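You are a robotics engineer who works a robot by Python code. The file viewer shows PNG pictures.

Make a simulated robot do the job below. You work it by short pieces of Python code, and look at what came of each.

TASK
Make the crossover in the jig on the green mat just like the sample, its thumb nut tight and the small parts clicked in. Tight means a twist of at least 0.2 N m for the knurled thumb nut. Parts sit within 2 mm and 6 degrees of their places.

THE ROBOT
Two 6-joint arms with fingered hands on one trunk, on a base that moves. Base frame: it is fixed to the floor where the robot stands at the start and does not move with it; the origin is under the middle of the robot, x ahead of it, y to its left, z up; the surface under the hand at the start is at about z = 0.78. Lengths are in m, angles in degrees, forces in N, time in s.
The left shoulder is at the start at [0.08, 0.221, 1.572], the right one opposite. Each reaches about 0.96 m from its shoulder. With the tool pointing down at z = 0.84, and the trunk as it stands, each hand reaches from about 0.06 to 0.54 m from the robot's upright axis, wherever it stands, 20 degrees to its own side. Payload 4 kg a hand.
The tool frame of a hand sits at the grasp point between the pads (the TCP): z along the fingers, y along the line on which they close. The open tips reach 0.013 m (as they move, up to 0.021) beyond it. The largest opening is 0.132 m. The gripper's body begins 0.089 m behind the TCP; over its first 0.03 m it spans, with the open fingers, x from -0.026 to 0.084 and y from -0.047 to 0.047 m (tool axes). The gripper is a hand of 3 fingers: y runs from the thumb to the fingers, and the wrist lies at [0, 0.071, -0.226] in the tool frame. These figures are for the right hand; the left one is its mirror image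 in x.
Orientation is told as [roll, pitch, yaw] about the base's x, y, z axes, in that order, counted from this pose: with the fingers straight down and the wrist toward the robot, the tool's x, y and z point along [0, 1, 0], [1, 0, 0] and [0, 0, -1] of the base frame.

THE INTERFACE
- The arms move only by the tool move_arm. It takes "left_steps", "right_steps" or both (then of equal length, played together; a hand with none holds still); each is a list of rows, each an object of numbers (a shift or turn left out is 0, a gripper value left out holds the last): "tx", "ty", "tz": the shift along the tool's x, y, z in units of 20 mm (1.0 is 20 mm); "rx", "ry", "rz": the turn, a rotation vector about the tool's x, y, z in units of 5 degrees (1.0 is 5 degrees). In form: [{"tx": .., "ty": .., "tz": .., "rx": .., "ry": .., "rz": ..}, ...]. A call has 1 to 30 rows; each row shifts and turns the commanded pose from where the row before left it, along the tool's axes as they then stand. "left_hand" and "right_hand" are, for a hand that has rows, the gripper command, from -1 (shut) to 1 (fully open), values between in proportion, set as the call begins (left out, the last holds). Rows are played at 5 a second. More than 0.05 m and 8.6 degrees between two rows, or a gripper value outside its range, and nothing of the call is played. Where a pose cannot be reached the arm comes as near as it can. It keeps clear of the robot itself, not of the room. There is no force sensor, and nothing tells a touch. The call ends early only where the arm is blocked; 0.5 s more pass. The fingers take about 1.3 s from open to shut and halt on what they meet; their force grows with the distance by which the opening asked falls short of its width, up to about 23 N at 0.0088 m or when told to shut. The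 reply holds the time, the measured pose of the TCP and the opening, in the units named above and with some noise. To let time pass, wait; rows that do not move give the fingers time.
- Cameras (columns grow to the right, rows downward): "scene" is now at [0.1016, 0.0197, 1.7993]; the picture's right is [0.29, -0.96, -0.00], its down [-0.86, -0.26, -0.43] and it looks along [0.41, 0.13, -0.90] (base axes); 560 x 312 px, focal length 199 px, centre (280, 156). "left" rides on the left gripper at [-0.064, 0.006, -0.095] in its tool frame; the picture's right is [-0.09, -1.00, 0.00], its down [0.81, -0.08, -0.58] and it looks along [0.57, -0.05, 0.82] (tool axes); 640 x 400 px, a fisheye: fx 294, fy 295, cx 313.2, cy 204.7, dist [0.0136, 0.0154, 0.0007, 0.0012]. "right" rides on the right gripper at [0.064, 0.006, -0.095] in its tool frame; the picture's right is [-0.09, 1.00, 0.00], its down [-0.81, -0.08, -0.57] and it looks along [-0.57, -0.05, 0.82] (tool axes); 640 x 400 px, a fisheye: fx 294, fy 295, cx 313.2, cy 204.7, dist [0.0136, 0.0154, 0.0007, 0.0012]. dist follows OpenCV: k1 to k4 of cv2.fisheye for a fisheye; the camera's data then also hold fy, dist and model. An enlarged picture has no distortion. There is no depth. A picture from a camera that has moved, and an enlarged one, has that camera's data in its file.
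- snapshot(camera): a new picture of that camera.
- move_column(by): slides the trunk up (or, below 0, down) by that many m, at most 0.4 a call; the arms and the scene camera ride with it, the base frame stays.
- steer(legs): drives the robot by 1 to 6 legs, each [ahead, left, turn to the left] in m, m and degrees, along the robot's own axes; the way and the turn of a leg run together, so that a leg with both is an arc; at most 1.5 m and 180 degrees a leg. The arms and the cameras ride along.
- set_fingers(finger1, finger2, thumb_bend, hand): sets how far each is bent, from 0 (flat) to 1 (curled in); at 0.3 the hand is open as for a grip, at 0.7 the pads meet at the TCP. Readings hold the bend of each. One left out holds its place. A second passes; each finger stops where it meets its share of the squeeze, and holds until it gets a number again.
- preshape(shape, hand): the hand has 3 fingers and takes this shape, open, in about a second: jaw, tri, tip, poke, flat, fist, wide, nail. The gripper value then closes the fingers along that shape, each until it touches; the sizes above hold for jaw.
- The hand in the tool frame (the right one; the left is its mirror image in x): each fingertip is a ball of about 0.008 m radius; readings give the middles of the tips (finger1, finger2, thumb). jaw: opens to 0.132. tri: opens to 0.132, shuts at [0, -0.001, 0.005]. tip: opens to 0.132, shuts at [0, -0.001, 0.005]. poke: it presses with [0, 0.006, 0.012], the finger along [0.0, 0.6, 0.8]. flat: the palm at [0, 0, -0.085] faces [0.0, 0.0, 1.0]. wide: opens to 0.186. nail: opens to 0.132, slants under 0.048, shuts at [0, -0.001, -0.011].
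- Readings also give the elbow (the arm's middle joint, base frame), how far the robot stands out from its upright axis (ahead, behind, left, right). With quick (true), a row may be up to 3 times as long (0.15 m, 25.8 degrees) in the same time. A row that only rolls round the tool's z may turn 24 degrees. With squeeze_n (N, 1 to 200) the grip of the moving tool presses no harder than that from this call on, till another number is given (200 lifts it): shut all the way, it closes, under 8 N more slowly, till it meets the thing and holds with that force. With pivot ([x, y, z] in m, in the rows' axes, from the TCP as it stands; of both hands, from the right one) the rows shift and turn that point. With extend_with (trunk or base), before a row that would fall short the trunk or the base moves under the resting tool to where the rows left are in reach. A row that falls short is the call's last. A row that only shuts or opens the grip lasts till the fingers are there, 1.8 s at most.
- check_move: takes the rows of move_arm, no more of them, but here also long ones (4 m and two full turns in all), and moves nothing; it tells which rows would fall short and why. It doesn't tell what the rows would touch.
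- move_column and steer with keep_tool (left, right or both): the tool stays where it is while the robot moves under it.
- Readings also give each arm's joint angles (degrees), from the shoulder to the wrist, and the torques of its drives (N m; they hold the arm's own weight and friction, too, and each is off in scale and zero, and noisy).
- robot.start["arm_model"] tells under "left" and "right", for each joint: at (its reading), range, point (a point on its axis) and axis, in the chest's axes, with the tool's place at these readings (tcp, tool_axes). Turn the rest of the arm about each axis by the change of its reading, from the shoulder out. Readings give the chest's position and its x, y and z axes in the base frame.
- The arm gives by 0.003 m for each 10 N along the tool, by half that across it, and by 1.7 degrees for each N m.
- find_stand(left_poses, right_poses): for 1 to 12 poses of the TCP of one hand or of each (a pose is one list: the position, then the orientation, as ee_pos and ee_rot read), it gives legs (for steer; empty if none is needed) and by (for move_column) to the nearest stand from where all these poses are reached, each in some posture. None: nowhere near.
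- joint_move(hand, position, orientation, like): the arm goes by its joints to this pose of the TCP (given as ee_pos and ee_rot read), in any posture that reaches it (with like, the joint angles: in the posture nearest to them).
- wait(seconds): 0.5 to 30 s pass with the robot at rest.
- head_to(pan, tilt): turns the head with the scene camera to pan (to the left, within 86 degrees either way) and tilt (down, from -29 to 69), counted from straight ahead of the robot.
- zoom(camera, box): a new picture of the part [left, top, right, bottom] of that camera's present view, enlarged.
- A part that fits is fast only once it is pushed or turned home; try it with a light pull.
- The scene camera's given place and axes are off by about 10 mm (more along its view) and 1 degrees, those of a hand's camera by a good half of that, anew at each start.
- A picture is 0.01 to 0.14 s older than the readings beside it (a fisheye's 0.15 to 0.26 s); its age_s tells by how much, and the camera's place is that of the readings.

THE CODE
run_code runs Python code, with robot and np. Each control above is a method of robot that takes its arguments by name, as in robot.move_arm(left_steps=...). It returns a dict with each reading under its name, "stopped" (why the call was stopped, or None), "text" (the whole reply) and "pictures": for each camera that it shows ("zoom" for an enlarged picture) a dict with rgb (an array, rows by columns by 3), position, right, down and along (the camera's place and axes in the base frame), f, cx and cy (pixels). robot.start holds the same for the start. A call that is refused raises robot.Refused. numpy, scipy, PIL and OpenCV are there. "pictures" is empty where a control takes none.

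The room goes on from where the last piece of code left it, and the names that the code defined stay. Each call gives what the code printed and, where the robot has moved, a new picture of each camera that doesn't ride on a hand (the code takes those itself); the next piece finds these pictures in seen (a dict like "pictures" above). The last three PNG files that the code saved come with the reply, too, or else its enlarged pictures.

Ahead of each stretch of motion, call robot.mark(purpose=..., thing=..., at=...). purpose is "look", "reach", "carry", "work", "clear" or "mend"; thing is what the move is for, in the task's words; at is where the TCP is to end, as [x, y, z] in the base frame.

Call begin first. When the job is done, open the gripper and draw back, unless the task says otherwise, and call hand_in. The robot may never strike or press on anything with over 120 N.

Request:
begin()

```text
The code runs in /workdir/runs/start0.
time: 0.0
left_ee_pos: [0.729, 0.2221, 1.0413]
left_ee_rot: [0.0, -28.7, 0.0]
left_opening: 0.1321
left_shape: jaw
left_bend: [0.3, 0.3, 0.3]
left_fingertips: [[-0.0116, 0.074, 0.0057], [0.0112, 0.0733, 0.0047], [0.0001, -0.0749, 0.0037]]
left_joint angles: [0.0, 36.7, 0.0, 56.7, 0.0, -104.5, 0.0]
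left_joint torques: [0.28, 19.8, 0.25, 5.87, 0.24, 0.07, -0.15]
left_elbow: [0.3346, 0.2247, 1.2942]
right_ee_pos: [0.6267, -0.2681, 0.9869]
right_ee_rot: [0.0, 0.1, -0.1]
right_opening: 0.132
right_shape: jaw
right_bend: [0.3, 0.3, 0.3]
right_fingertips: [[0.0119, 0.074, 0.0046], [-0.0126, 0.0746, 0.0054], [-0.0002, -0.075, 0.0044]]
right_joint angles: [4.3, 45.0, 0.0, 31.3, -3.0, -116.1, -4.6]
right_joint torques: [0.31, 18.95, -0.68, 8.27, 0.02, -0.66, -0.13]
right_elbow: [0.3704, -0.243, 1.3329]
trunk travel left (down, up): [-0.824, 0.016]
robot x, y, heading: [-0.0013, 0.0035, -0.2]
stands out: [0.807, 0.29, 0.292, 0.308]
chest position: [0.0065, 0.0003, 1.5715]
chest axes: [[1.0, 0.0, -0.0037], [0.0, 1.0, 0.0001], [0.0037, -0.0001, 1.0]]
head pan, tilt: [17.0, 64.5]
at 0 s; pictures: scene
```

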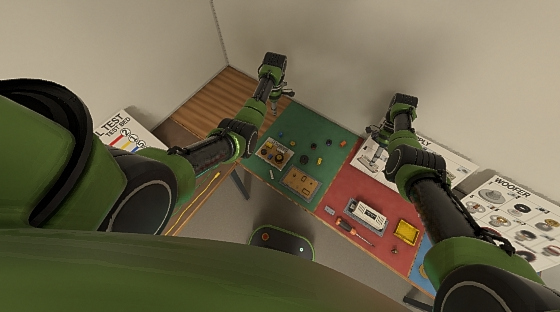

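```python
from PIL import Image
import json
def save(p,name,scale=1):
    im=Image.fromarray(p['rgb'])
    if scale!=1: im=im.resize((int(im.width*scale),int(im.height*scale)),Image.LANCZOS)
    im.save(name)
print(robot.start.keys())
print(robot.start['arm_model'])
z=robot.zoom(camera='scene',box=[240,110,360,220])
p=z['pictures']['zoom']; print({k:v for k,v in p.items() if k!='rgb'}, p['rgb'].shape)
save(p,'z1.png')
l=robot.snapshot(camera='left'); pl=l['pictures']['left']; save(pl,'l.png',1.5)
print({k:v for k,v in pl.items() if k!='rgb'})
r=robot.snapshot(camera='right'); pr=r['pictures']['right']; save(pr,'r.png',1.5)
```

```text
dict_keys(['stopped', 'text', 'time', 'left_ee_pos', 'left_ee_rot', 'left_opening', 'left_shape', 'left_bend', 'left_fingertips', 'left_joint angles', 'left_joint torques', 'left_elbow', 'right_ee_pos', 'right_ee_rot', 'right_opening', 'right_shape', 'right_bend', 'right_fingertips', 'right_joint angles', 'right_joint torques', 'right_elbow', 'trunk travel left (down, up)', 'robot x, y, heading', 'stands out', 'chest position', 'chest axes', 'head pan, tilt', 'pictures', 'arm_model'])
{'left': {'at': [0.0, 36.65, 0.0, 56.68, 0.0, -104.54, -0.01], 'range': [[-107.0, 107.0], [-66.0, 124.0], [0.0, 0.0], [2.0, 147.0], [-164.0, 164.0], [-115.0, 115.0], [-172.0, 172.0]], 'point': [[0.0737, 0.221, 0.104], [0.0741, 0.221, 0.0004], [0.1416, 0.221, -0.0896], [0.3295, 0.221, -0.2768], [0.4411, 0.221, -0.3079], [0.6732, 0.221, -0.2935], [0.6598, 0.221, -0.3623]], 'axis': [[-0.0037, 0.0001, 1.0], [-0.0001, -1.0, 0.0001], [0.0, 0.0, 0.0], [-0.0001, -1.0, 0.0001], [-0.9981, 0.0, -0.0619], [0.0, -1.0, 0.0001], [0.1907, 0.0, 0.9817]], 'slides': [False, False, False, False, False, False, False], 'tcp': [0.7207, 0.2209, -0.5251], 'tool_axes': [[0.0001, 1.0,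 -0.0001], [0.8746, -0.0001, 0.4849], [0.4849, -0.0001, -0.8746]]}, 'right': {'at': [4.25, 44.97, 0.0, 31.34, -3.03, -116.07, -4.6], 'range': [[-107.0, 107.0], [-66.0, 124.0], [0.0, 0.0], [2.0, 147.0], [-164.0, 164.0], [-115.0, 115.0], [-172.0, 172.0]], 'point': [[0.0737, -0.2206, 0.1041], [0.0741, -0.2206, 0.0004], [0.1537, -0.2265, -0.0788], [0.3661, -0.2423, -0.2369], [0.4634, -0.2496, -0.2993], [0.6889, -0.2663, -0.3535], [0.6443, -0.2663, -0.4074]], 'axis': [[0.0037, -0.0001, -1.0], [-0.0742, -0.9972, -0.0002], [0.0, 0.0, 0.0], [-0.0742, -0.9972, -0.0002], [0.9698, -0.0721, -0.233], [-0.0618, -0.9968, 0.0512], [-0.6381, 0.0, -0.7699]], 'slides': [False, False, False, False, False, False, False], 'tcp': [0.6196, -0.2663, -0.5796], 'tool_axes': [[0.0001, 1.0, 0.0], [1.0, -0.0001, 0.0061], [0.0061, 0.0, -1.0]]}}
{'position': array([0.1016, 0.0197, 1.7993]), 'right': array([ 0.2926, -0.9562, -0.0012]), 'down': array([-0.8645, -0.2639, -0.4278]), 'along': array([ 0.4088,  0.1262, -0.9038]), 'f': 564.1, 'cx': 223.3, 'cy': 130.5, 'age_s': 0.042} (312, 560, 3)
{'position': array([0.6878, 0.1571, 1.1266]), 'right': array([-0.8741, -0.0926, -0.4768]), 'down': array([-0.3421,  0.8143,  0.4689]), 'along': array([ 0.3449,  0.573 , -0.7434]), 'f': 294.0, 'cx': 313.2, 'cy': 204.7, 'fy': 295.0, 'dist': array([0.0136, 0.0154, 0.0007, 0.0012]), 'model': 'fisheye', 'age_s': 0.167}
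at 0 s; pictures: z1.png, l.png, r.png
```

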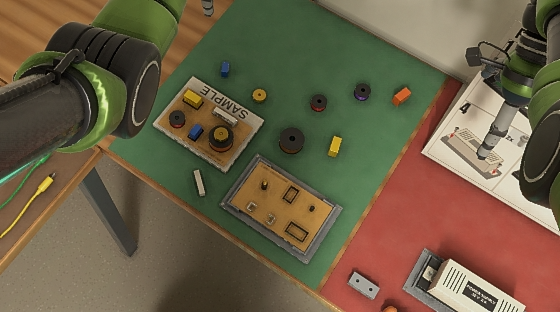

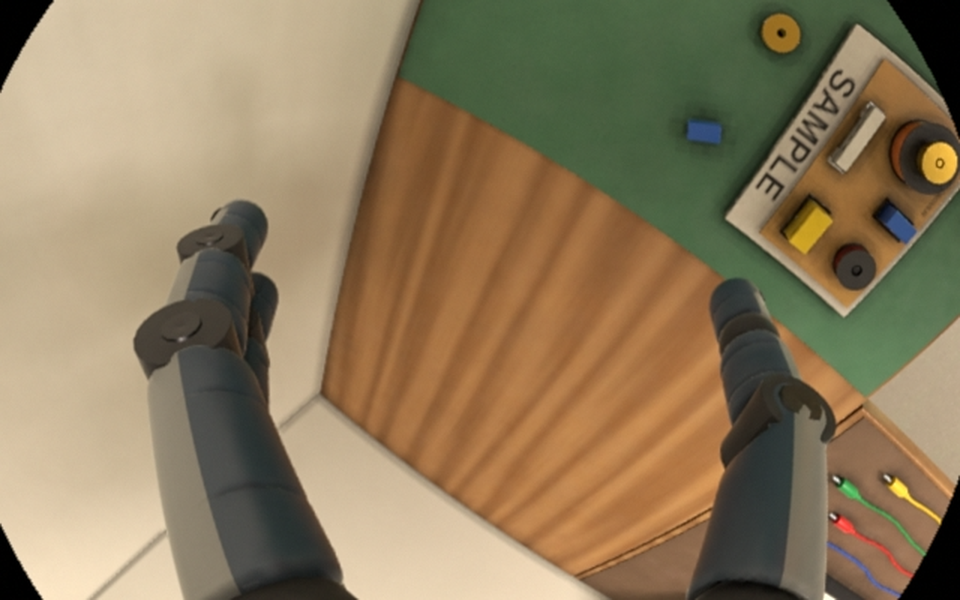

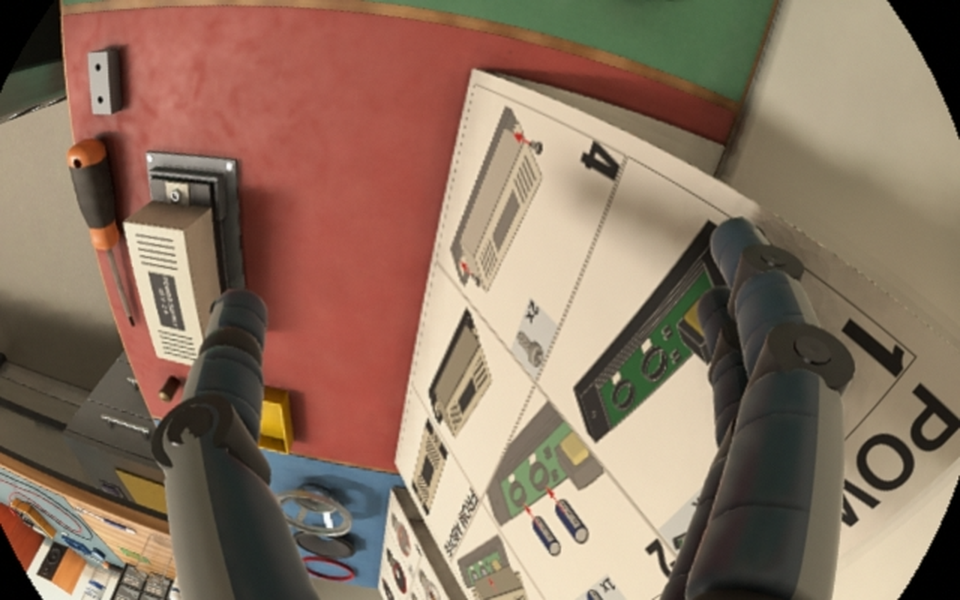

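```python
Z={}
def zm(cam,box,name,scale=2):
    z=robot.zoom(camera=cam,box=box); p=z['pictures']['zoom']; Z[name]=p
    save(p,name+'.png',scale)
    print(name,{k:(np.round(v,4).tolist() if k!='model' else v) for k,v in p.items() if k!='rgb'}, p['rgb'].shape)
    return p
zm('scene',[250,135,320,174],'s_sample')
zm('scene',[270,160,340,199],'s_jig')
zm('scene',[265,123,355,173],'s_parts')
```

```text
s_sample {'position': [0.1016, 0.0197, 1.7993], 'right': [0.2926, -0.9562, -0.0012], 'down': [-0.8645, -0.2639, -0.4278], 'along': [0.4088, 0.1262, -0.9038], 'f': 1591.2, 'cx': 240.0, 'cy': 168.0, 'age_s': 0.042} (312, 560, 3)
s_jig {'position': [0.1016, 0.0197, 1.7993], 'right': [0.2926, -0.9562, -0.0012], 'down': [-0.8645, -0.2639, -0.4278], 'along': [0.4088, 0.1262, -0.9038], 'f': 1591.2, 'cx': 80.0, 'cy': -32.0, 'age_s': 0.042} (312, 560, 3)
s_parts {'position': [0.1016, 0.0197, 1.7993], 'right': [0.2926, -0.9562, -0.0012], 'down': [-0.8645, -0.2639, -0.4278], 'along': [0.4088, 0.1262, -0.9038], 'f': 1237.6, 'cx': 93.3, 'cy': 205.8, 'age_s': 0.042} (312, 560, 3)
at 0 s; pictures: s_sample.png, s_jig.png, s_parts.png
```

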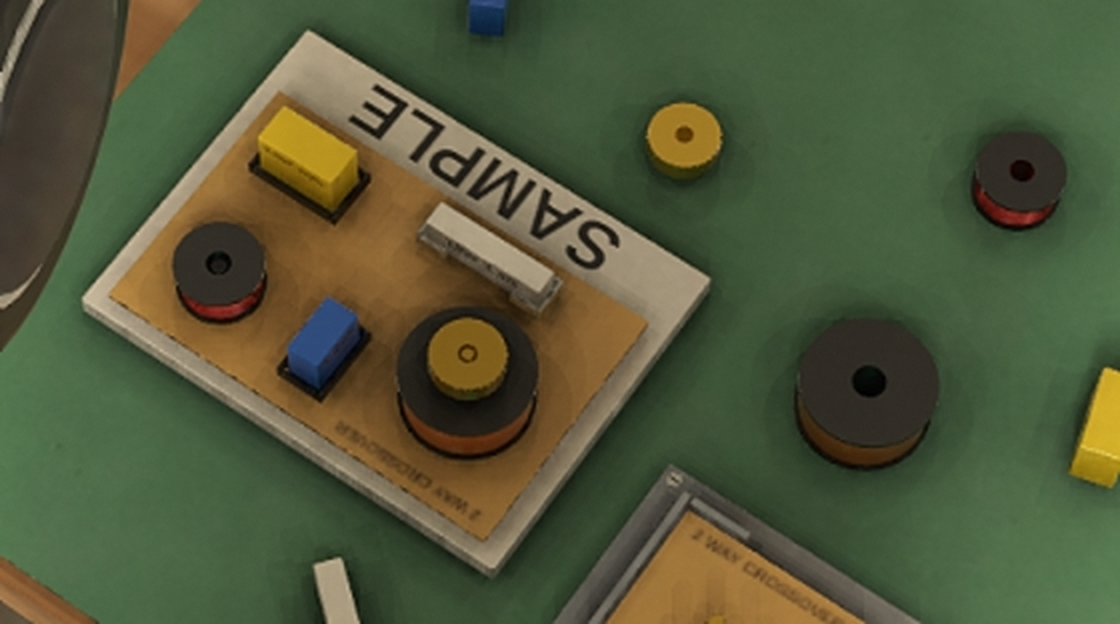

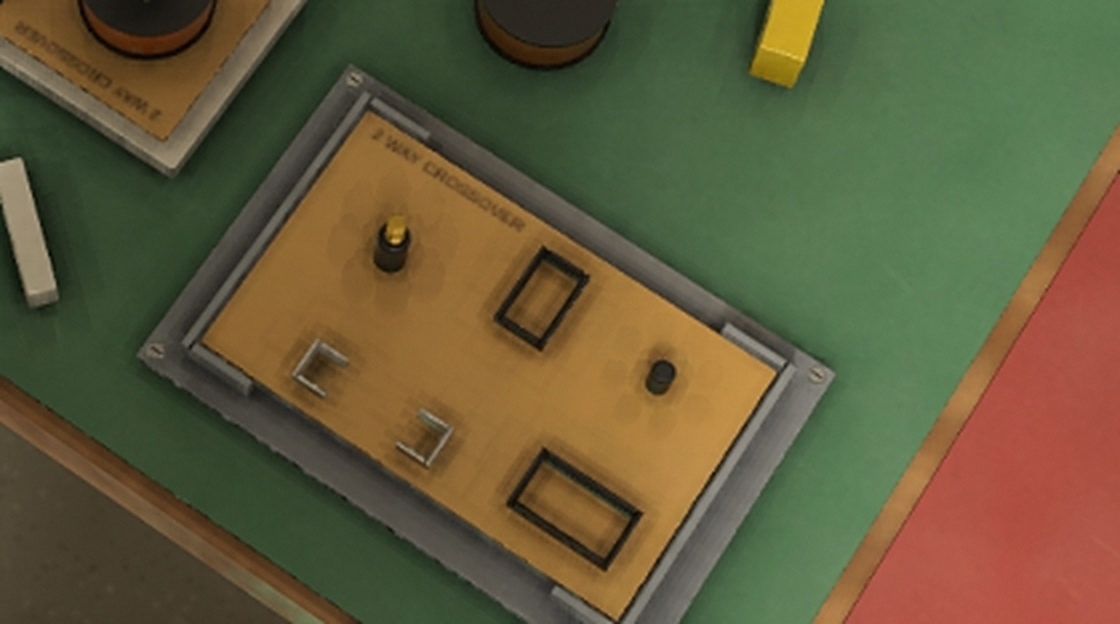

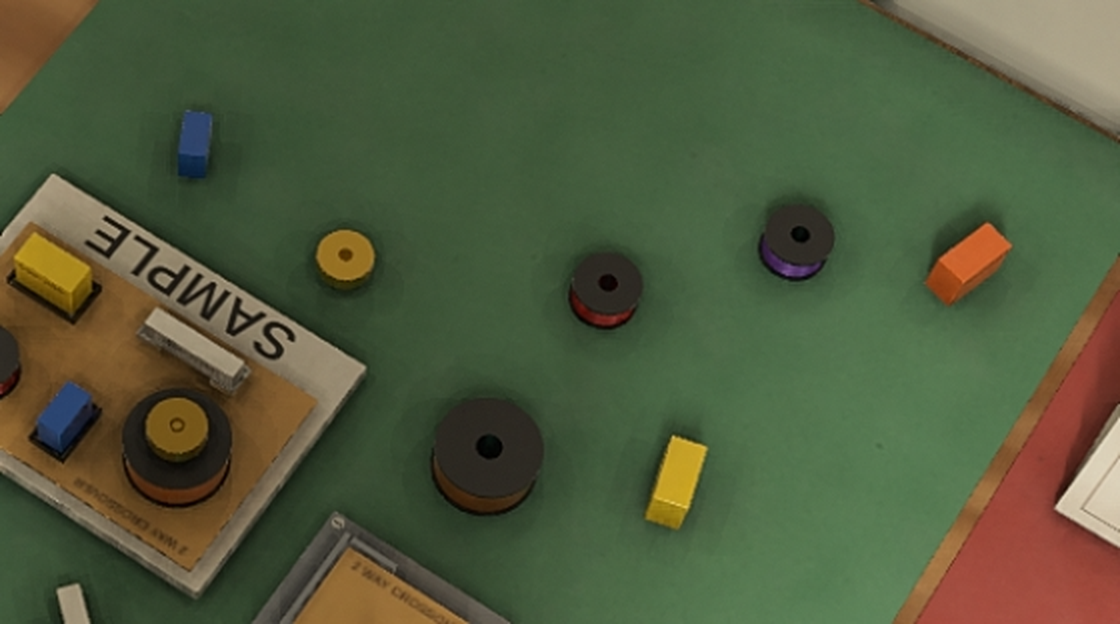

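```python
zm('left',[490,40,640,200],'l_sample')
zm('left',[440,0,560,110],'l_parts')
zm('scene',[255,160,290,190],'s_res')
```

```text
l_sample {'position': [0.6878, 0.1571, 1.1266], 'right': [-0.8741, -0.0926, -0.4768], 'down': [-0.3421, 0.8143, 0.4689], 'along': [0.3449, 0.573, -0.7434], 'f': 300.9, 'cx': -5.6, 'cy': 645.2, 'age_s': 0.167} (640, 640, 3)
l_parts {'position': [0.6878, 0.1571, 1.1266], 'right': [-0.8741, -0.0926, -0.4768], 'down': [-0.3421, 0.8143, 0.4689], 'along': [0.3449, 0.573, -0.7434], 'f': 735.4, 'cx': -349.8, 'cy': 859.0, 'age_s': 0.167} (640, 640, 3)
s_res {'position': [0.1016, 0.0197, 1.7993], 'right': [0.2926, -0.9562, -0.0012], 'down': [-0.8645, -0.2639, -0.4278], 'along': [0.4088, 0.1262, -0.9038], 'f': 2068.5, 'cx': 358.0, 'cy': -41.6, 'age_s': 0.042} (312, 560, 3)
at 0 s; pictures: l_sample.png, l_parts.png, s_res.png
```

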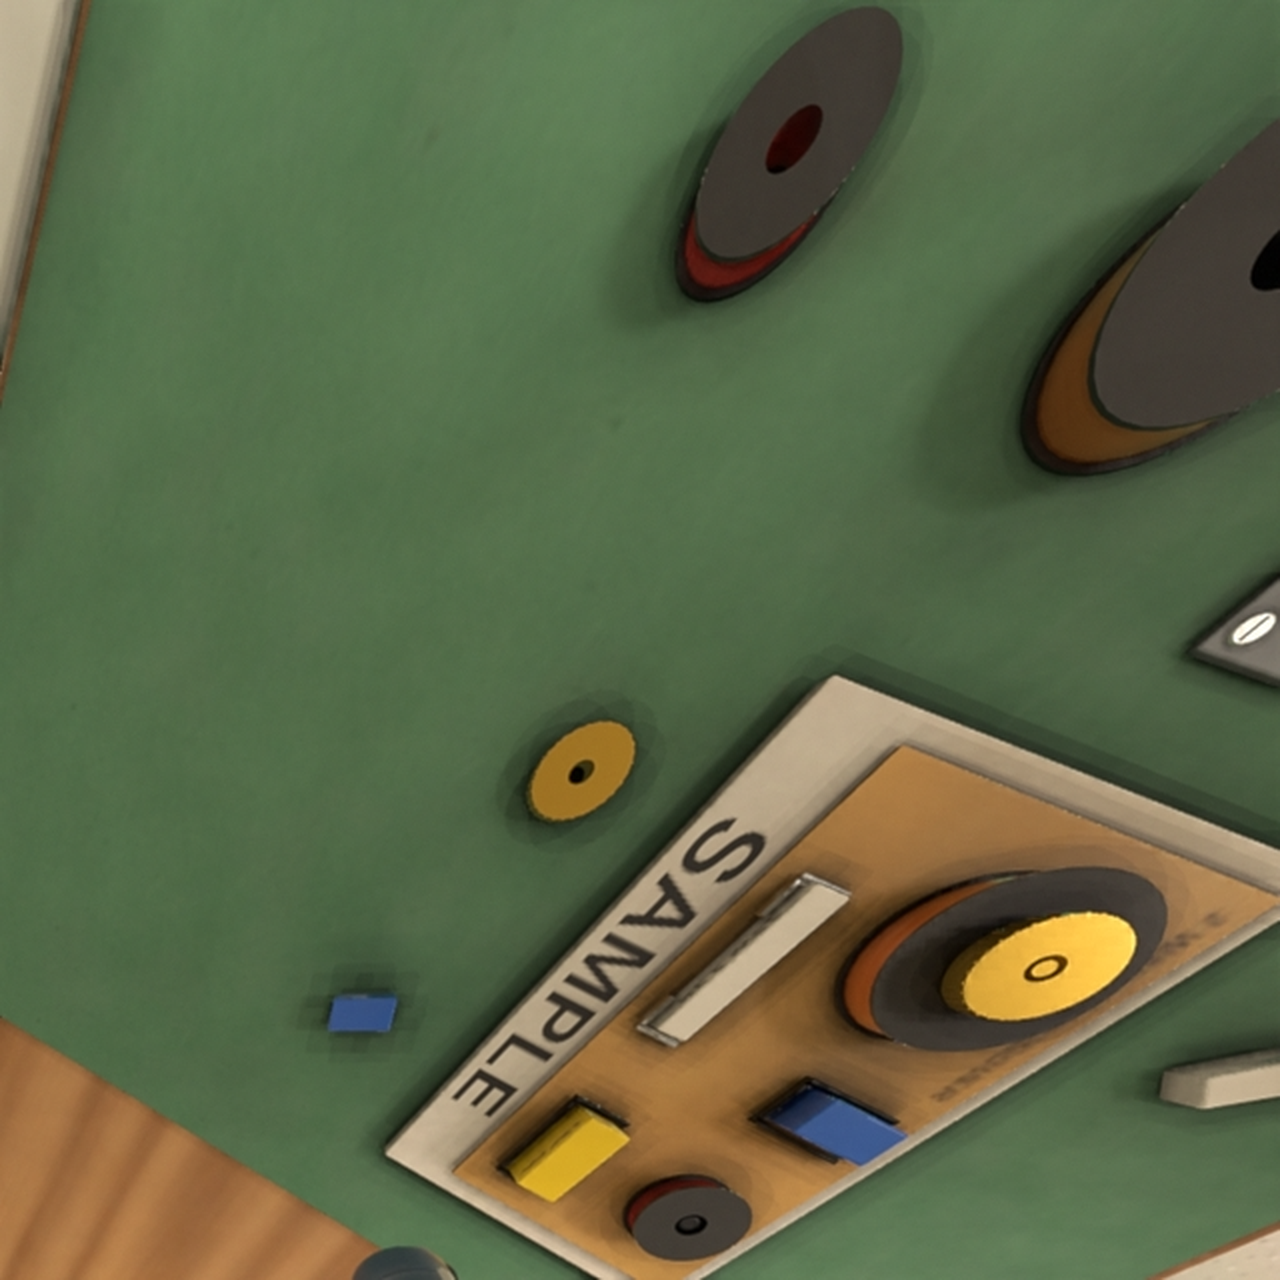

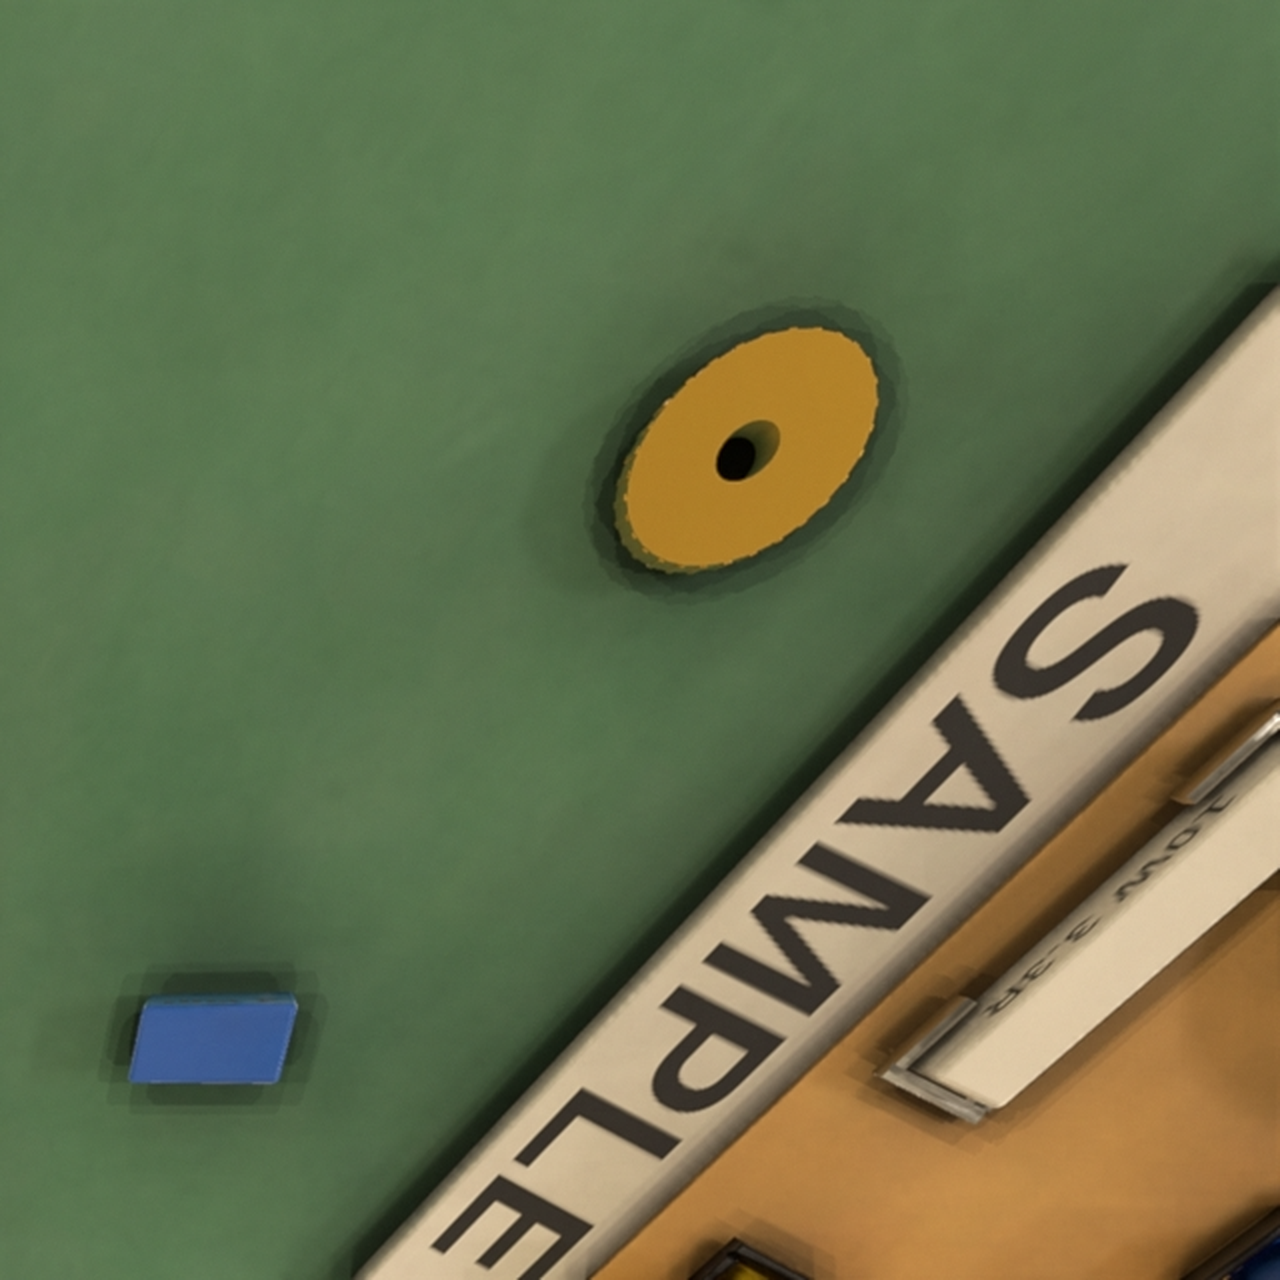

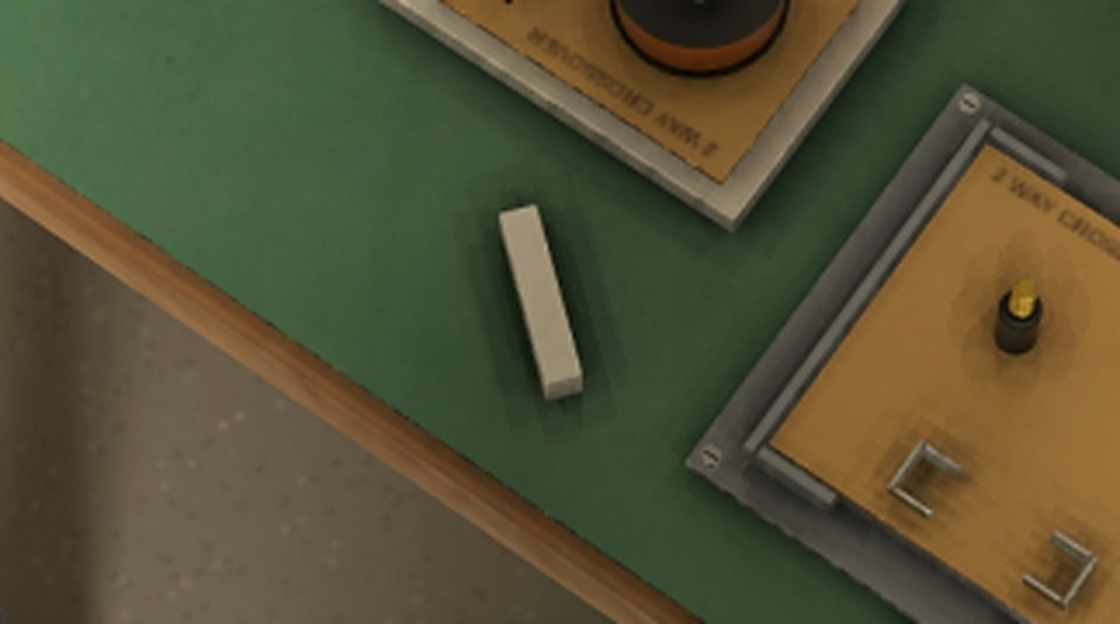

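```python
import cv2
from scipy.spatial.transform import Rotation as Rot
np.set_printoptions(precision=4,suppress=True,linewidth=160)
def camR(p): 
    M=np.array([p['right'],p['down'],p['along']]).T
    u,s,vt=np.linalg.svd(M); return u@vt
def ray(p,u,v):
    if p.get('model')=='fisheye':
        K=np.array([[p['f'],0,p['cx']],[0,p['fy'],p['cy']],[0,0,1.]])
        x=cv2.fisheye.undistortPoints(np.array([[[u,v]]],float),K,np.array(p['dist'],float))[0,0]
        d=np.array([x[0],x[1],1.])
    else:
        d=np.array([(u-p['cx'])/p['f'],(v-p['cy'])/p['f'],1.])
    d=camR(p)@d
    return np.array(p['position'],float), d/np.linalg.norm(d)
def onz(p,u,v,z):
    o,d=ray(p,u,v); return o+d*(z-o[2])/d[2]
def tri(rays):
    A=np.zeros((3,3));b=np.zeros(3)
    for o,d in rays:
        M=np.eye(3)-np.outer(d,d);A+=M;b+=M@o
    x=np.linalg.solve(A,b)
    return x,[np.linalg.norm(np.cross(x-o,d)) for o,d in rays]
def proj(p,X):
    X=np.atleast_2d(X); c=(X-np.array(p['position']))@camR(p)
    if p.get('model')=='fisheye':
        r=np.hypot(c[:,0],c[:,1])+1e-12; th=np.arctan2(r,c[:,2]); k=p['dist']
        td=th*(1+k[0]*th**2+k[1]*th**4+k[2]*th**6+k[3]*th**8)
        return np.stack([p['f']*td*c[:,0]/r+p['cx'],p['fy']*td*c[:,1]/r+p['cy']],1)
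    return np.stack([p['f']*c[:,0]/c[:,2]+p['cx'],p['f']*c[:,1]/c[:,2]+p['cy']],1)
def R2(n,u,v,s=2): return ray(Z[n],u/s,v/s)
pairs={'cornerE':[('s_sample',308,31),('l_sample',386,1152)],
'cornerS':[('s_sample',711,280),('l_sample',835,676)],
'nut':[('s_sample',684,134),('l_parts',748,447)],
'snut':[('s_sample',467,353),('l_sample',1045,968)],
'red':[('s_sample',1022,170),('l_sample',795,138)],
'sred':[('s_sample',218,263),('l_sample',691,1224)],
'screw':[('s_jig',354,78),('l_sample',1253,629)],
'sboardc':[('s_sample',648,322),('l_sample',902,746)],
}
for k,v in pairs.items():
    print(k,*tri([R2(*a) for a in v]))
```

```text
cornerE [0.6463 0.2489 0.8103] [np.float64(0.003616643807848314), np.float64(0.0036166438078483122)]
cornerS [0.5964 0.0892 0.802 ] [np.float64(0.001274647087037239), np.float64(0.0012746470870373071)]
nut [0.6452 0.1128 0.8106] [np.float64(0.001053331742560019), np.float64(0.001053331742560033)]
snut [0.5292 0.1546 0.8383] [np.float64(0.0015910566073030201), np.float64(0.0015910566073030256)]
red [ 0.6659 -0.0028  0.8061] [np.float64(0.004154582526339796), np.float64(0.004154582526339782)]
sred [0.5435 0.2462 0.8213] [np.float64(0.004215967782917716), np.float64(0.004215967782917781)]
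screw [0.524  0.081  0.7945] [np.float64(0.00020896818353456593), np.float64(0.0002089681835345073)]
sboardc [0.5735 0.1049 0.8046] [np.float64(0.0004284733086284442), np.float64(0.0004284733086284223)]
at 0 s; pictures: none, as the robot has not moved
```

```python
from PIL import ImageDraw
def ortho(p,cx,cy,z,half,res,name=None,grid=0.01,hy=None,lab=True):
    # image up = +x, image right = -y
    hy=hy or half
    H=int(round(2*half/res));W=int(round(2*hy/res))
    xs=cx+half-(np.arange(H)+.5)*res; ys=cy+hy-(np.arange(W)+.5)*res
    X,Y=np.meshgrid(xs,ys,indexing='ij')
    uv=proj(p,np.stack([X.ravel(),Y.ravel(),np.full(X.size,z)],1))
    if p.get('model')!='fisheye': uv=uv-0.5
    im=cv2.remap(p['rgb'],uv[:,0].reshape(H,W).astype(np.float32),uv[:,1].reshape(H,W).astype(np.float32),cv2.INTER_CUBIC)
    if name:
        I=Image.fromarray(im);d=ImageDraw.Draw(I,'RGBA')
        if grid:
            for x in np.arange(np.ceil((cx-half)/grid),np.floor((cx+half)/grid)+1)*grid:
                r=(cx+half-x)/res; d.line([(0,r),(W,r)],fill=(255,255,255,50)); d.text((2,r-11),'%.3f'%x,fill=(255,255,255,255))
            for y in np.arange(np.ceil((cy-hy)/grid),np.floor((cy+hy)/grid)+1)*grid:
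                c=(cy+hy-y)/res; d.line([(c,0),(c,H)],fill=(255,255,255,50)); d.text((c+2,2),'%.3f'%y,fill=(255,255,255,255))
        I.save(name)
    return im
p=zm('scene',[235,105,375,215],'s_all')
ortho(p,0.57,0.05,0.79,0.28,0.0005,'map.png',grid=0.05,hy=0.32)
```

```text
s_all {'position': [0.1016, 0.0197, 1.7993], 'right': [0.2926, -0.9562, -0.0012], 'down': [-0.8645, -0.2639, -0.4278], 'along': [0.4088, 0.1262, -0.9038], 'f': 564.1, 'cx': 209.1, 'cy': 144.7, 'age_s': 0.042} (312, 560, 3)
at 0 s; pictures: s_all.png, map.png
```

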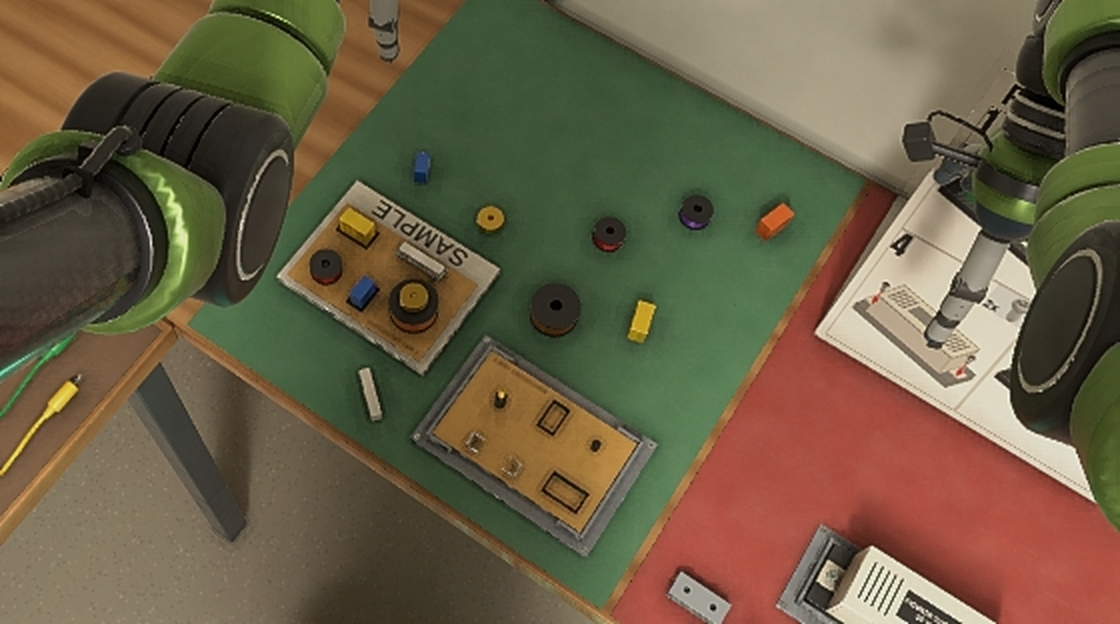

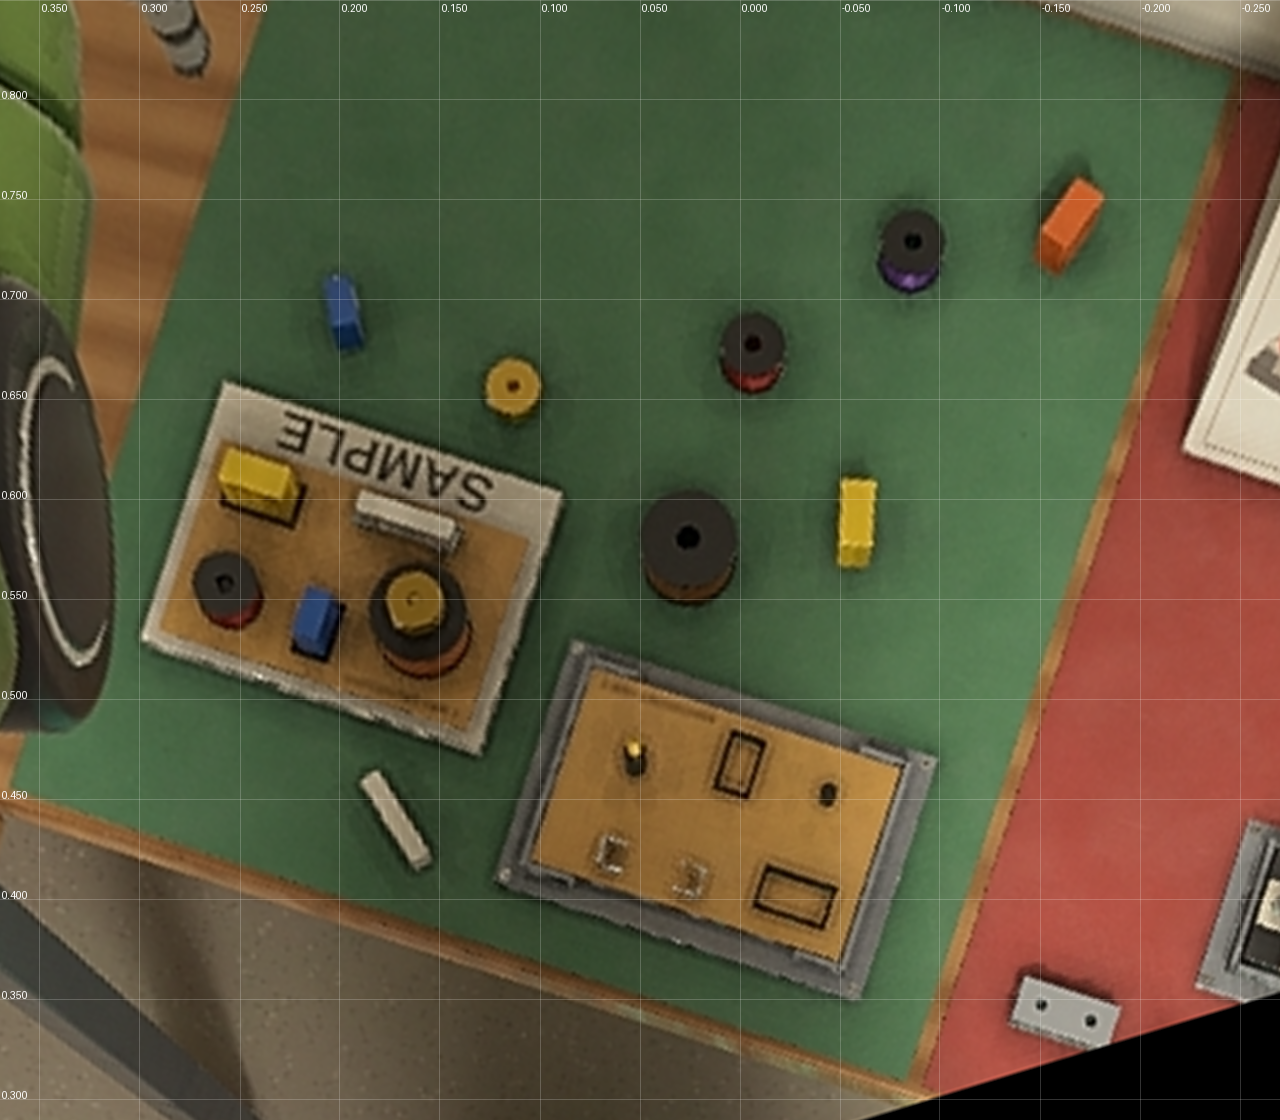

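```python
from scipy.optimize import least_squares
AM=robot.start['arm_model']
R0=np.array([[0,1,0],[1,0,0],[0,0,-1.]]).T
def rpy2R(rpy): return Rot.from_euler('xyz',rpy,degrees=True).as_matrix()@R0
def R2rpy(R): return Rot.from_matrix(R@R0.T).as_euler('xyz',degrees=True)
print(rpy2R(robot.start['left_ee_rot']).T)
JI=[0,1,3,4,5,6]
def fk(hand,q,chest=np.array([0.0065,0.0003,1.5715]),pts=False):
    m=AM[hand]; R=np.eye(3); t=np.zeros(3); P=[]
    for k,j in enumerate(JI):
        a=np.array(m['axis'][j]);a=a/np.linalg.norm(a);p=np.array(m['point'][j])
        P.append(R@p+t+chest)
        Rj=Rot.from_rotvec(a*np.radians(q[k]-m['at'][j])).as_matrix()
        t=t+R@(p-Rj@p); R=R@Rj
    T=np.array(m['tool_axes']).T
    out=(R@np.array(m['tcp'])+t+chest, R@T)
    return out+(P,) if pts else out
def lim(hand):
    r=np.array(AM[hand]['range'])[JI]; return r[:,0],r[:,1]
def ik(hand,pos,R,q0,chest,bounded=True):
    lo,hi=lim(hand)
    def f(q):
        p,Rr=fk(hand,q,chest)
        return np.r_[(p-pos)*1000,Rot.from_matrix(Rr@R.T).as_rotvec()*200]
    if bounded:
        s=least_squares(f,np.clip(q0,lo+1e-3,hi-1e-3),bounds=(lo,hi),max_nfev=60)
    else: s=least_squares(f,q0,method='lm')
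    return s.x,np.linalg.norm(s.fun)
qs={h:np.array(robot.start[h+'_joint angles'])[JI] for h in ('left','right')}
for h in qs: print(h,fk(h,qs[h]))
for dz in (0,-0.15,-0.3):
  ch=np.array([0.0065,0.0003,1.5715+dz])
  for h in ('left','right'):
    print(h,dz)
    for sgn in (1,-1):
        q=qs[h].copy()
        for yaw in range(0,sgn*200,sgn*20):
            q,e=ik(h,np.array([0.46,0.03,0.81]),rpy2R([0,0,yaw]),q,ch,bounded=False)
            lo,hi=lim(h)
            print('  ',yaw,np.round(q),round(e,1),'OK' if (q>lo).all() and (q<hi).all() and e<1 else '--')
```

```text
[[ 0.      1.      0.    ]
 [ 0.8771  0.      0.4802]
 [ 0.4802  0.     -0.8771]]
left (array([0.7279, 0.2212, 1.0471]), array([[-0.0001,  0.8737,  0.4866],
       [ 1.    ,  0.    ,  0.    ],
       [-0.0001,  0.4866, -0.8737]]))
right (array([ 0.626 , -0.2663,  0.992 ]), array([[ 0.0011,  1.    ,  0.0054],
       [ 1.    , -0.0011,  0.0006],
       [ 0.0006,  0.0054, -1.    ]]))
left 0
   0 [-23.  36.  12.  15. -86.  17.] 3.4 --
   20 [-21.  41.   0.  26. -76.  27.] 0.0 --
   40 [-19.  46. -12.  38. -63.  32.] 0.0 --
   60 [-17.  49. -21.  53. -52.  35.] 0.0 --
   80 [-17.  51. -29.  72. -42.  34.] 0.0 --
   100 [-18.  52. -35.  96. -35.  28.] 0.0 --
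   120 [-21.  53. -39. 126. -30.  18.] 0.0 --
   140 [-24.  53. -41. 159. -29.   7.] 0.0 --
   160 [-28.  53. -42. 191. -29.  -3.] 0.0 --
   180 [-32.  53. -40. 223. -30. -14.] 0.0 --
   0 [-23.  36.  12.  15. -86.  17.] 3.4 --
   -20 [-26.  37.  12.   4. -87.   4.] 6.3 --
   -40 [-29.  36.  12.  -7. -87.  -8.] 5.7 --
   -60 [-31.  36.  12. -18. -85. -21.] 1.8 --
   -80 [-34.  43.  -4. -29. -72. -29.] 0.0 --
   -100 [-36.  47. -15. -42. -60. -34.] 0.0 --
   -120 [-36.  50. -24. -58. -49. -35.] 0.0 --
   -140 [-36.  51. -31. -79. -39. -32.] 0.0 --
   -160 [ -35.   52.  -36. -105.  -33.  -25.] 0.0 --
   -180 [ -32.   53.  -40. -137.  -30.  -14.] 0.0 --
right 0
   0 [-29.  37.  12.  18. -83.  21.] 16.0 --
   20 [-32.  38.  12.   8. -85.   9.] 20.0 --
   40 [-34.  38.  12.  -3. -86.  -4.] 20.6 --
   60 [-37.  37.  12. -14. -84. -17.] 17.7 --
   80 [-39.  37.  12. -25. -80. -30.] 11.5 --
   100 [-41.  36.  12. -35. -75. -41.] 2.5 --
   120 [-42.  45.  -9. -48. -58. -43.] 0.0 --
   140 [-42.  49. -20. -65. -45. -43.] 0.0 --
   160 [-41.  51. -27. -87. -34. -38.] 0.0 --
   180 [ -39.   52.  -32. -118.  -27.  -27.] 0.0 --
   0 [-29.  37.  12.  18. -83.  21.] 16.0 --
   -20 [-27.  37.  12.  29. -78.  34.] 8.7 --
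   -40 [-25.  39.   5.  39. -69.  43.] 0.0 OK
   -60 [-25.  46. -13.  54. -53.  44.] 0.0 --
   -80 [-25.  49. -23.  72. -41.  42.] 0.0 --
   -100 [-26.  51. -29.  97. -32.  35.] 0.0 --
   -120 [-29.  52. -34. 130. -26.  23.] 0.0 --
   -140 [-32.  52. -35. 167. -23.   6.] 0.0 --
   -160 [-36.  52. -35. 206. -24. -12.] 0.0 --
   -180 [-39.  52. -32. 242. -27. -27.] 0.0 --
left -0.15
   0 [ -23.   17.   73.   18. -126.   29.] 0.0 --
   20 [ -21.   15.   76.   29. -120.   49.] 0.0 --
   40 [ -19.   12.   80.   36. -111.   66.] 0.0 OK
   60 [ -17.    8.   85.   40. -100.   82.] 0.0 OK
   80 [-17.   4.  89.  40. -88.  98.] 0.0 OK
   100 [-18.   1.  94.  36. -76. 115.] 0.0 OK
   120 [-21.  -2.  97.  27. -64. 136.] 0.0 OK
   140 [-24.  -4.  99.  12. -56. 161.] 0.0 OK
   160 [-28.  -4.  99.  -6. -55. 190.] 0.0 --
   180 [-32.  -3.  98. -23. -61. 217.] 0.0 --
   0 [ -23.   17.   73.   18. -126.   29.] 0.0 --
   -20 [ -26.   18.   71.    5. -129.    8.] 0.0 --
   -40 [ -29.   18.   71.   -9. -128.  -14.] 0.0 --
   -60 [ -31.   16.   73.  -22. -124.  -35.] 0.0 --
   -80 [ -34.   14.   77.  -31. -117.  -54.] 0.0 --
   -100 [ -36.   11.   81.  -37. -108.  -71.] 0.0 OK
   -120 [-36.   7.  86. -40. -97. -87.] 0.0 OK
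   -140 [ -36.    3.   91.  -39.  -84. -103.] 0.0 OK
   -160 [ -35.   -0.   95.  -33.  -72. -121.] 0.0 OK
   -180 [ -32.   -3.   98.  -23.  -61. -143.] 0.0 OK
right -0.15
   0 [ -29.   22.   66.   22. -122.   35.] 0.0 --
   20 [ -32.   23.   63.    9. -126.   14.] 0.0 --
   40 [ -34.   24.   63.   -4. -126.   -7.] 0.0 --
   60 [ -37.   22.   65.  -17. -124.  -28.] 0.0 --
   80 [ -39.   20.   68.  -28. -118.  -47.] 0.0 --
   100 [ -41.   17.   73.  -36. -109.  -65.] 0.0 OK
   120 [-42.  13.  78. -39. -99. -81.] 0.0 OK
   140 [-42.   9.  84. -39. -87. -98.] 0.0 OK
   160 [ -41.    5.   88.  -36.  -75. -115.] 0.0 OK
   180 [ -39.    2.   92.  -27.  -64. -135.] 0.0 OK
   0 [ -29.   22.   66.   22. -122.   35.] 0.0 --
   -20 [ -27.   19.   70.   31. -115.   54.] 0.0 --
   -40 [ -25.   15.   75.   38. -106.   71.] 0.0 OK
   -60 [-25.  11.  80.  40. -95.  87.] 0.0 OK
   -80 [-25.   7.  85.  39. -83. 103.] 0.0 OK
   -100 [-26.   4.  90.  33. -71. 122.] 0.0 OK
   -120 [-29.   1.  93.  23. -61. 144.] 0.0 OK
   -140 [-32.   0.  94.   6. -55. 171.] 0.0 OK
   -160 [-36.   0.  94. -12. -56. 199.] 0.0 --
   -180 [-39.   2.  92. -27. -64. 225.] 0.0 --
left -0.3
   0 [ -23.   19.   94.   29. -148.   43.] 0.0 --
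   20 [ -21.   17.   97.   41. -140.   66.] 0.0 --
   40 [ -19.   15.  101.   45. -130.   84.] 0.0 --
   60 [ -17.   11.  106.   46. -118.  100.] 0.0 --
   80 [ -17.    8.  110.   42. -107.  114.] 0.0 OK
   100 [-18.   5. 114.  35. -96. 129.] 0.0 OK
   120 [-21.   2. 118.  24. -87. 147.] 0.0 OK
   140 [-24.   0. 120.  10. -81. 166.] 0.0 OK
   160 [-28.   0. 120.  -5. -80. 187.] 0.0 --
   180 [-32.   1. 118. -20. -85. 207.] 0.0 --
   0 [ -23.   19.   94.   29. -148.   43.] 0.0 --
   -20 [ -26.   20.   93.    8. -153.   12.] 0.0 --
   -40 [ -29.   20.   93.  -16. -152.  -23.] 0.0 --
   -60 [ -31.   19.   95.  -33. -146.  -51.] 0.0 --
   -80 [ -34.   17.   98.  -43. -137.  -73.] 0.0 --
   -100 [ -35.   14.  102.  -46. -126.  -89.] 0.0 --
   -120 [ -36.   10.  107.  -45. -115. -104.] 0.0 OK
   -140 [ -36.    7.  112.  -40. -104. -119.] 0.0 OK
   -160 [ -35.    4.  116.  -32.  -93. -135.] 0.0 OK
   -180 [ -32.    1.  118.  -20.  -85. -153.] 0.0 OK
right -0.3
   0 [ -29.   23.   89.   32. -144.   50.] 0.0 --
   20 [ -32.   24.   87.   15. -150.   22.] 0.0 --
   40 [ -34.   25.   86.   -7. -151.  -11.] 0.0 --
   60 [ -37.   24.   88.  -27. -146.  -41.] 0.0 --
   80 [ -39.   22.   91.  -39. -138.  -64.] 0.0 --
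   100 [ -41.   19.   95.  -44. -128.  -83.] 0.0 --
   120 [ -42.   16.  100.  -45. -117.  -98.] 0.0 --
   140 [ -42.   12.  105.  -41. -106. -113.] 0.0 OK
   160 [ -41.    9.  109.  -34.  -95. -129.] 0.0 OK
   180 [ -39.    6.  113.  -24.  -86. -146.] 0.0 OK
   0 [ -29.   23.   89.   32. -144.   50.] 0.0 --
   -20 [ -27.   21.   92.   42. -135.   71.] 0.0 --
   -40 [ -25.   18.   97.   45. -124.   88.] 0.0 --
   -60 [ -25.   15.  101.   44. -113.  104.] 0.0 OK
   -80 [ -25.   11.  106.   40. -102.  119.] 0.0 OK
   -100 [-26.   8. 110.  31. -92. 135.] 0.0 OK
   -120 [-29.   6. 113.  20. -84. 153.] 0.0 OK
   -140 [-32.   4. 115.   5. -80. 173.] 0.0 --
   -160 [-36.   5. 114. -10. -81. 194.] 0.0 --
   -180 [-39.   6. 113. -24. -86. 214.] 0.0 --
at 0 s; pictures: none, as the robot has not moved
```

```python
def feas(h,pos,yaw,dz):
    ch=np.array([0.0065,0.0003,1.5715+dz]); best=None
    lo,hi=lim(h)
    for q6 in (-140,-50,50,140):
        q,e=ik(h,np.array(pos),rpy2R([0,0,yaw]),np.array([-20,15,70,np.sign(q6)*25,-90,q6]),ch,bounded=False)
        q=(q+180)%360-180
        if e<0.5:
            m=min((q-lo).min(),(hi-q).min())
            if best is None or m>best[0]: best=(m,q)
    return best
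T={'blueP':((0.688,0.197),(103,-77)),'blueS':((0.465,0.0),(73,-107)),'resP':((0.438,0.172),(121,-59)),'resS':((0.415,0.045),(163,-17)),
'yelP':((0.584,-0.058),(88,-92)),'yelS':((0.40,-0.028),(163,-17)),'redP':((0.668,-0.006),(118,-118)),'bigP':((0.57,0.025),(90,-90)),'nutP':((0.65,0.113),(120,-120))}
dzs=(-0.04,-0.07,-0.1,-0.13,-0.16,-0.2,-0.25)
print(dzs)
for h in ('left','right'):
  for k,(xy,ys) in T.items():
    for y in ys:
        o=[feas(h,[*xy,0.805],y,dz) for dz in dzs]
        print(h,k,y,[None if b is None else int(b[0]) for b in o])
rs=[robot.snapshot(camera='left') for i in range(8)]
print(rs[0].keys())
for r in rs: print(r.get('time'),r.get('left_ee_pos'),r.get('left_ee_rot'),r['pictures']['left']['position'],r['pictures']['left']['along'])
```

```text
(-0.04, -0.07, -0.1, -0.13, -0.16, -0.2, -0.25)
left blueP 103 [None, None, None, None, 34, 33, 26]
left blueP -77 [None, None, None, None, None, 22, 13]
left blueS 73 [41, 36, 32, 28, 24, 19, 13]
left blueS -107 [28, 22, 18, 13, 9, 4, -1]
left resP 121 [54, 50, 46, 42, 38, 33, 26]
left resP -59 [12, 6, 2, -2, -6, -12, -19]
left resS 163 [13, 12, 10, 9, 8, 6, 5]
left resS -17 [5, -1, -7, -12, -17, -24, -32]
left yelP 88 [None, None, 35, 46, 41, 36, 29]
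left yelP -92 [None, None, None, None, 15, 11, 2]
left yelS 163 [31, 28, 25, 23, 21, 19, 16]
left yelS -17 [9, 2, -3, -9, -14, -20, -28]
left redP 118 [None, None, None, 30, 42, 45, 41]
left redP -118 [None, None, None, None, None, 27, 25]
left bigP 90 [28, 43, 43, 38, 34, 29, 23]
left bigP -90 [None, None, 25, 17, 12, 6, 0]
left nutP 120 [None, 26, 41, 51, 49, 43, 36]
left nutP -120 [None, None, 26, 40, 38, 32, 25]
right blueP 103 [None, None, None, None, None, None, None]
right blueP -77 [None, None, None, None, None, None, None]
right blueS 73 [18, 10, 4, 0, -5, -11, -18]
right blueS -107 [60, 56, 52, 49, 45, 39, 32]
right resP 121 [None, None, 27, 20, 14, 8, 2]
right resP -59 [19, 39, 41, 36, 32, 26, 20]
right resS 163 [53, 49, 45, 41, 37, 31, 25]
right resS -17 [18, 12, 7, 2, -1, -7, -13]
right yelP 88 [None, None, 25, 18, 13, 7, 0]
right yelP -92 [25, 41, 42, 37, 33, 28, 22]
right yelS 163 [57, 52, 48, 44, 40, 35, 28]
right yelS -17 [11, 6, 1, -3, -7, -13, -20]
right redP 118 [None, None, None, None, None, 32, 25]
right redP -118 [None, None, None, 33, 44, 46, 41]
right bigP 90 [None, None, None, 21, 13, 6, 0]
right bigP -90 [None, 36, 48, 43, 39, 33, 27]
right nutP 120 [None, None, None, None, None, None, None]
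right nutP -120 [None, None, None, None, 29, 35, 30]
dict_keys(['stopped', 'text', 'taken', 'pictures'])
None None None [0.6878 0.1571 1.1266] [ 0.3449  0.573  -0.7434]
None None None [0.6878 0.1571 1.1266] [ 0.3449  0.573  -0.7434]
None None None [0.6878 0.1571 1.1266] [ 0.3449  0.573  -0.7434]
None None None [0.6878 0.1571 1.1266] [ 0.3449  0.573  -0.7434]
None None None [0.6878 0.1571 1.1266] [ 0.3449  0.573  -0.7434]
None None None [0.6878 0.1571 1.1266] [ 0.3449  0.573  -0.7434]
None None None [0.6878 0.1571 1.1266] [ 0.3449  0.573  -0.7434]
None None None [0.6878 0.1571 1.1266] [ 0.3449  0.573  -0.7434]
at 0 s; pictures: none, as the robot has not moved
```

```python
def orth(M):
    u,s,vt=np.linalg.svd(M); return u@vt
CAMN={'right':(np.array([0.064,0.006,-0.095]),None),'left':(np.array([-0.064,0.006,-0.095]),None)}
for h,p in (('left',pl),('right',pr)):
    Rt=rpy2R(robot.start[h+'_ee_rot']); t=np.array(robot.start[h+'_ee_pos'])
    print(h,Rt.T@(p['position']-t)); print(Rt.T@camR(p))
    CAMN[h]=(Rt.T@(p['position']-t),Rt.T@camR(p))
    tips=np.array(robot.start[h+'_fingertips'])@Rt.T+t
    print(proj(p,tips))
a=zm('right',[125,175,195,245],'r_thumb0',1)
b=zm('right',[455,130,535,230],'r_fing0',1)
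c=zm('left',[455,165,525,235],'l_thumb0',1)
d=zm('left',[120,120,200,220],'l_fing0',1)
def drawtips(p,h,rd):
    Rt=rpy2R(rd[h+'_ee_rot']); t=np.array(rd[h+'_ee_pos'])
    im=p['rgb'].copy()
    for c in np.array(rd[h+'_fingertips'])@Rt.T+t:
        v=c-p['position']; D=np.linalg.norm(v); v/=D
        e1=np.cross(v,[0,0,1]);e1/=np.linalg.norm(e1);e2=np.cross(v,e1)
        an=np.linspace(0,2*np.pi,60)
        for u in proj(p,c+0.008*(np.outer(np.cos(an),e1)+np.outer(np.sin(an),e2))):
            cv2.circle(im,(int(u[0]),int(u[1])),1,(255,0,0),-1)
    return im
Image.fromarray(np.vstack([np.hstack([drawtips(a,'right',robot.start),drawtips(b,'right',robot.start)]),np.hstack([drawtips(d,'left',robot.start),drawtips(c,'left',robot.start)])])).save('tips.png')
import os
for n in ('r_thumb0','r_fing0','l_thumb0','l_fing0'): os.remove(n+'.png')
```

```text
left [-0.065   0.0048 -0.0946]
[[-0.0926  0.8143  0.573 ]
 [-0.9957 -0.0749 -0.0545]
 [-0.0015 -0.5756  0.8177]]
[[137.7605 158.4601]
 [148.6028 204.182 ]
 [472.8856 209.9438]]
right [ 0.0646  0.0054 -0.0947]
[[-0.0919 -0.8143 -0.5731]
 [ 0.9958 -0.0756 -0.0523]
 [-0.0007 -0.5755  0.8178]]
[[488.1892 158.0535]
 [477.2198 204.7784]
 [152.1241 208.6736]]
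r_thumb0 {'position': [0.6324, -0.2035, 1.0816], 'right': [0.9956, -0.0937, -0.001], 'down': [-0.076, -0.8143, 0.5756], 'along': [-0.0547, -0.573, -0.8177], 'f': 2014.7, 'cx': 1494.1, 'cy': 277.5, 'age_s': 0.168} (640, 640, 3)
r_fing0 {'position': [0.6324, -0.2035, 1.0816], 'right': [0.9956, -0.0937, -0.001], 'down': [-0.076, -0.8143, 0.5756], 'along': [-0.0547, -0.573, -0.8177], 'f': 1511.1, 'cx': -789.4, 'cy': 480.5, 'age_s': 0.168} (640, 640, 3)
l_thumb0 {'position': [0.6878, 0.1571, 1.1266], 'right': [-0.8741, -0.0926, -0.4768], 'down': [-0.3421, 0.8143, 0.4689], 'along': [0.3449, 0.573, -0.7434], 'f': 1834.2, 'cx': -955.6, 'cy': 355.5, 'age_s': 0.167} (640, 640, 3)
l_fing0 {'position': [0.6878, 0.1571, 1.1266], 'right': [-0.8741, -0.0926, -0.4768], 'down': [-0.3421, 0.8143, 0.4689], 'along': [0.3449, 0.573, -0.7434], 'f': 1584.6, 'cx': 1263.6, 'cy': 544.2, 'age_s': 0.167} (640, 640, 3)
at 0 s; pictures: tips.png
```

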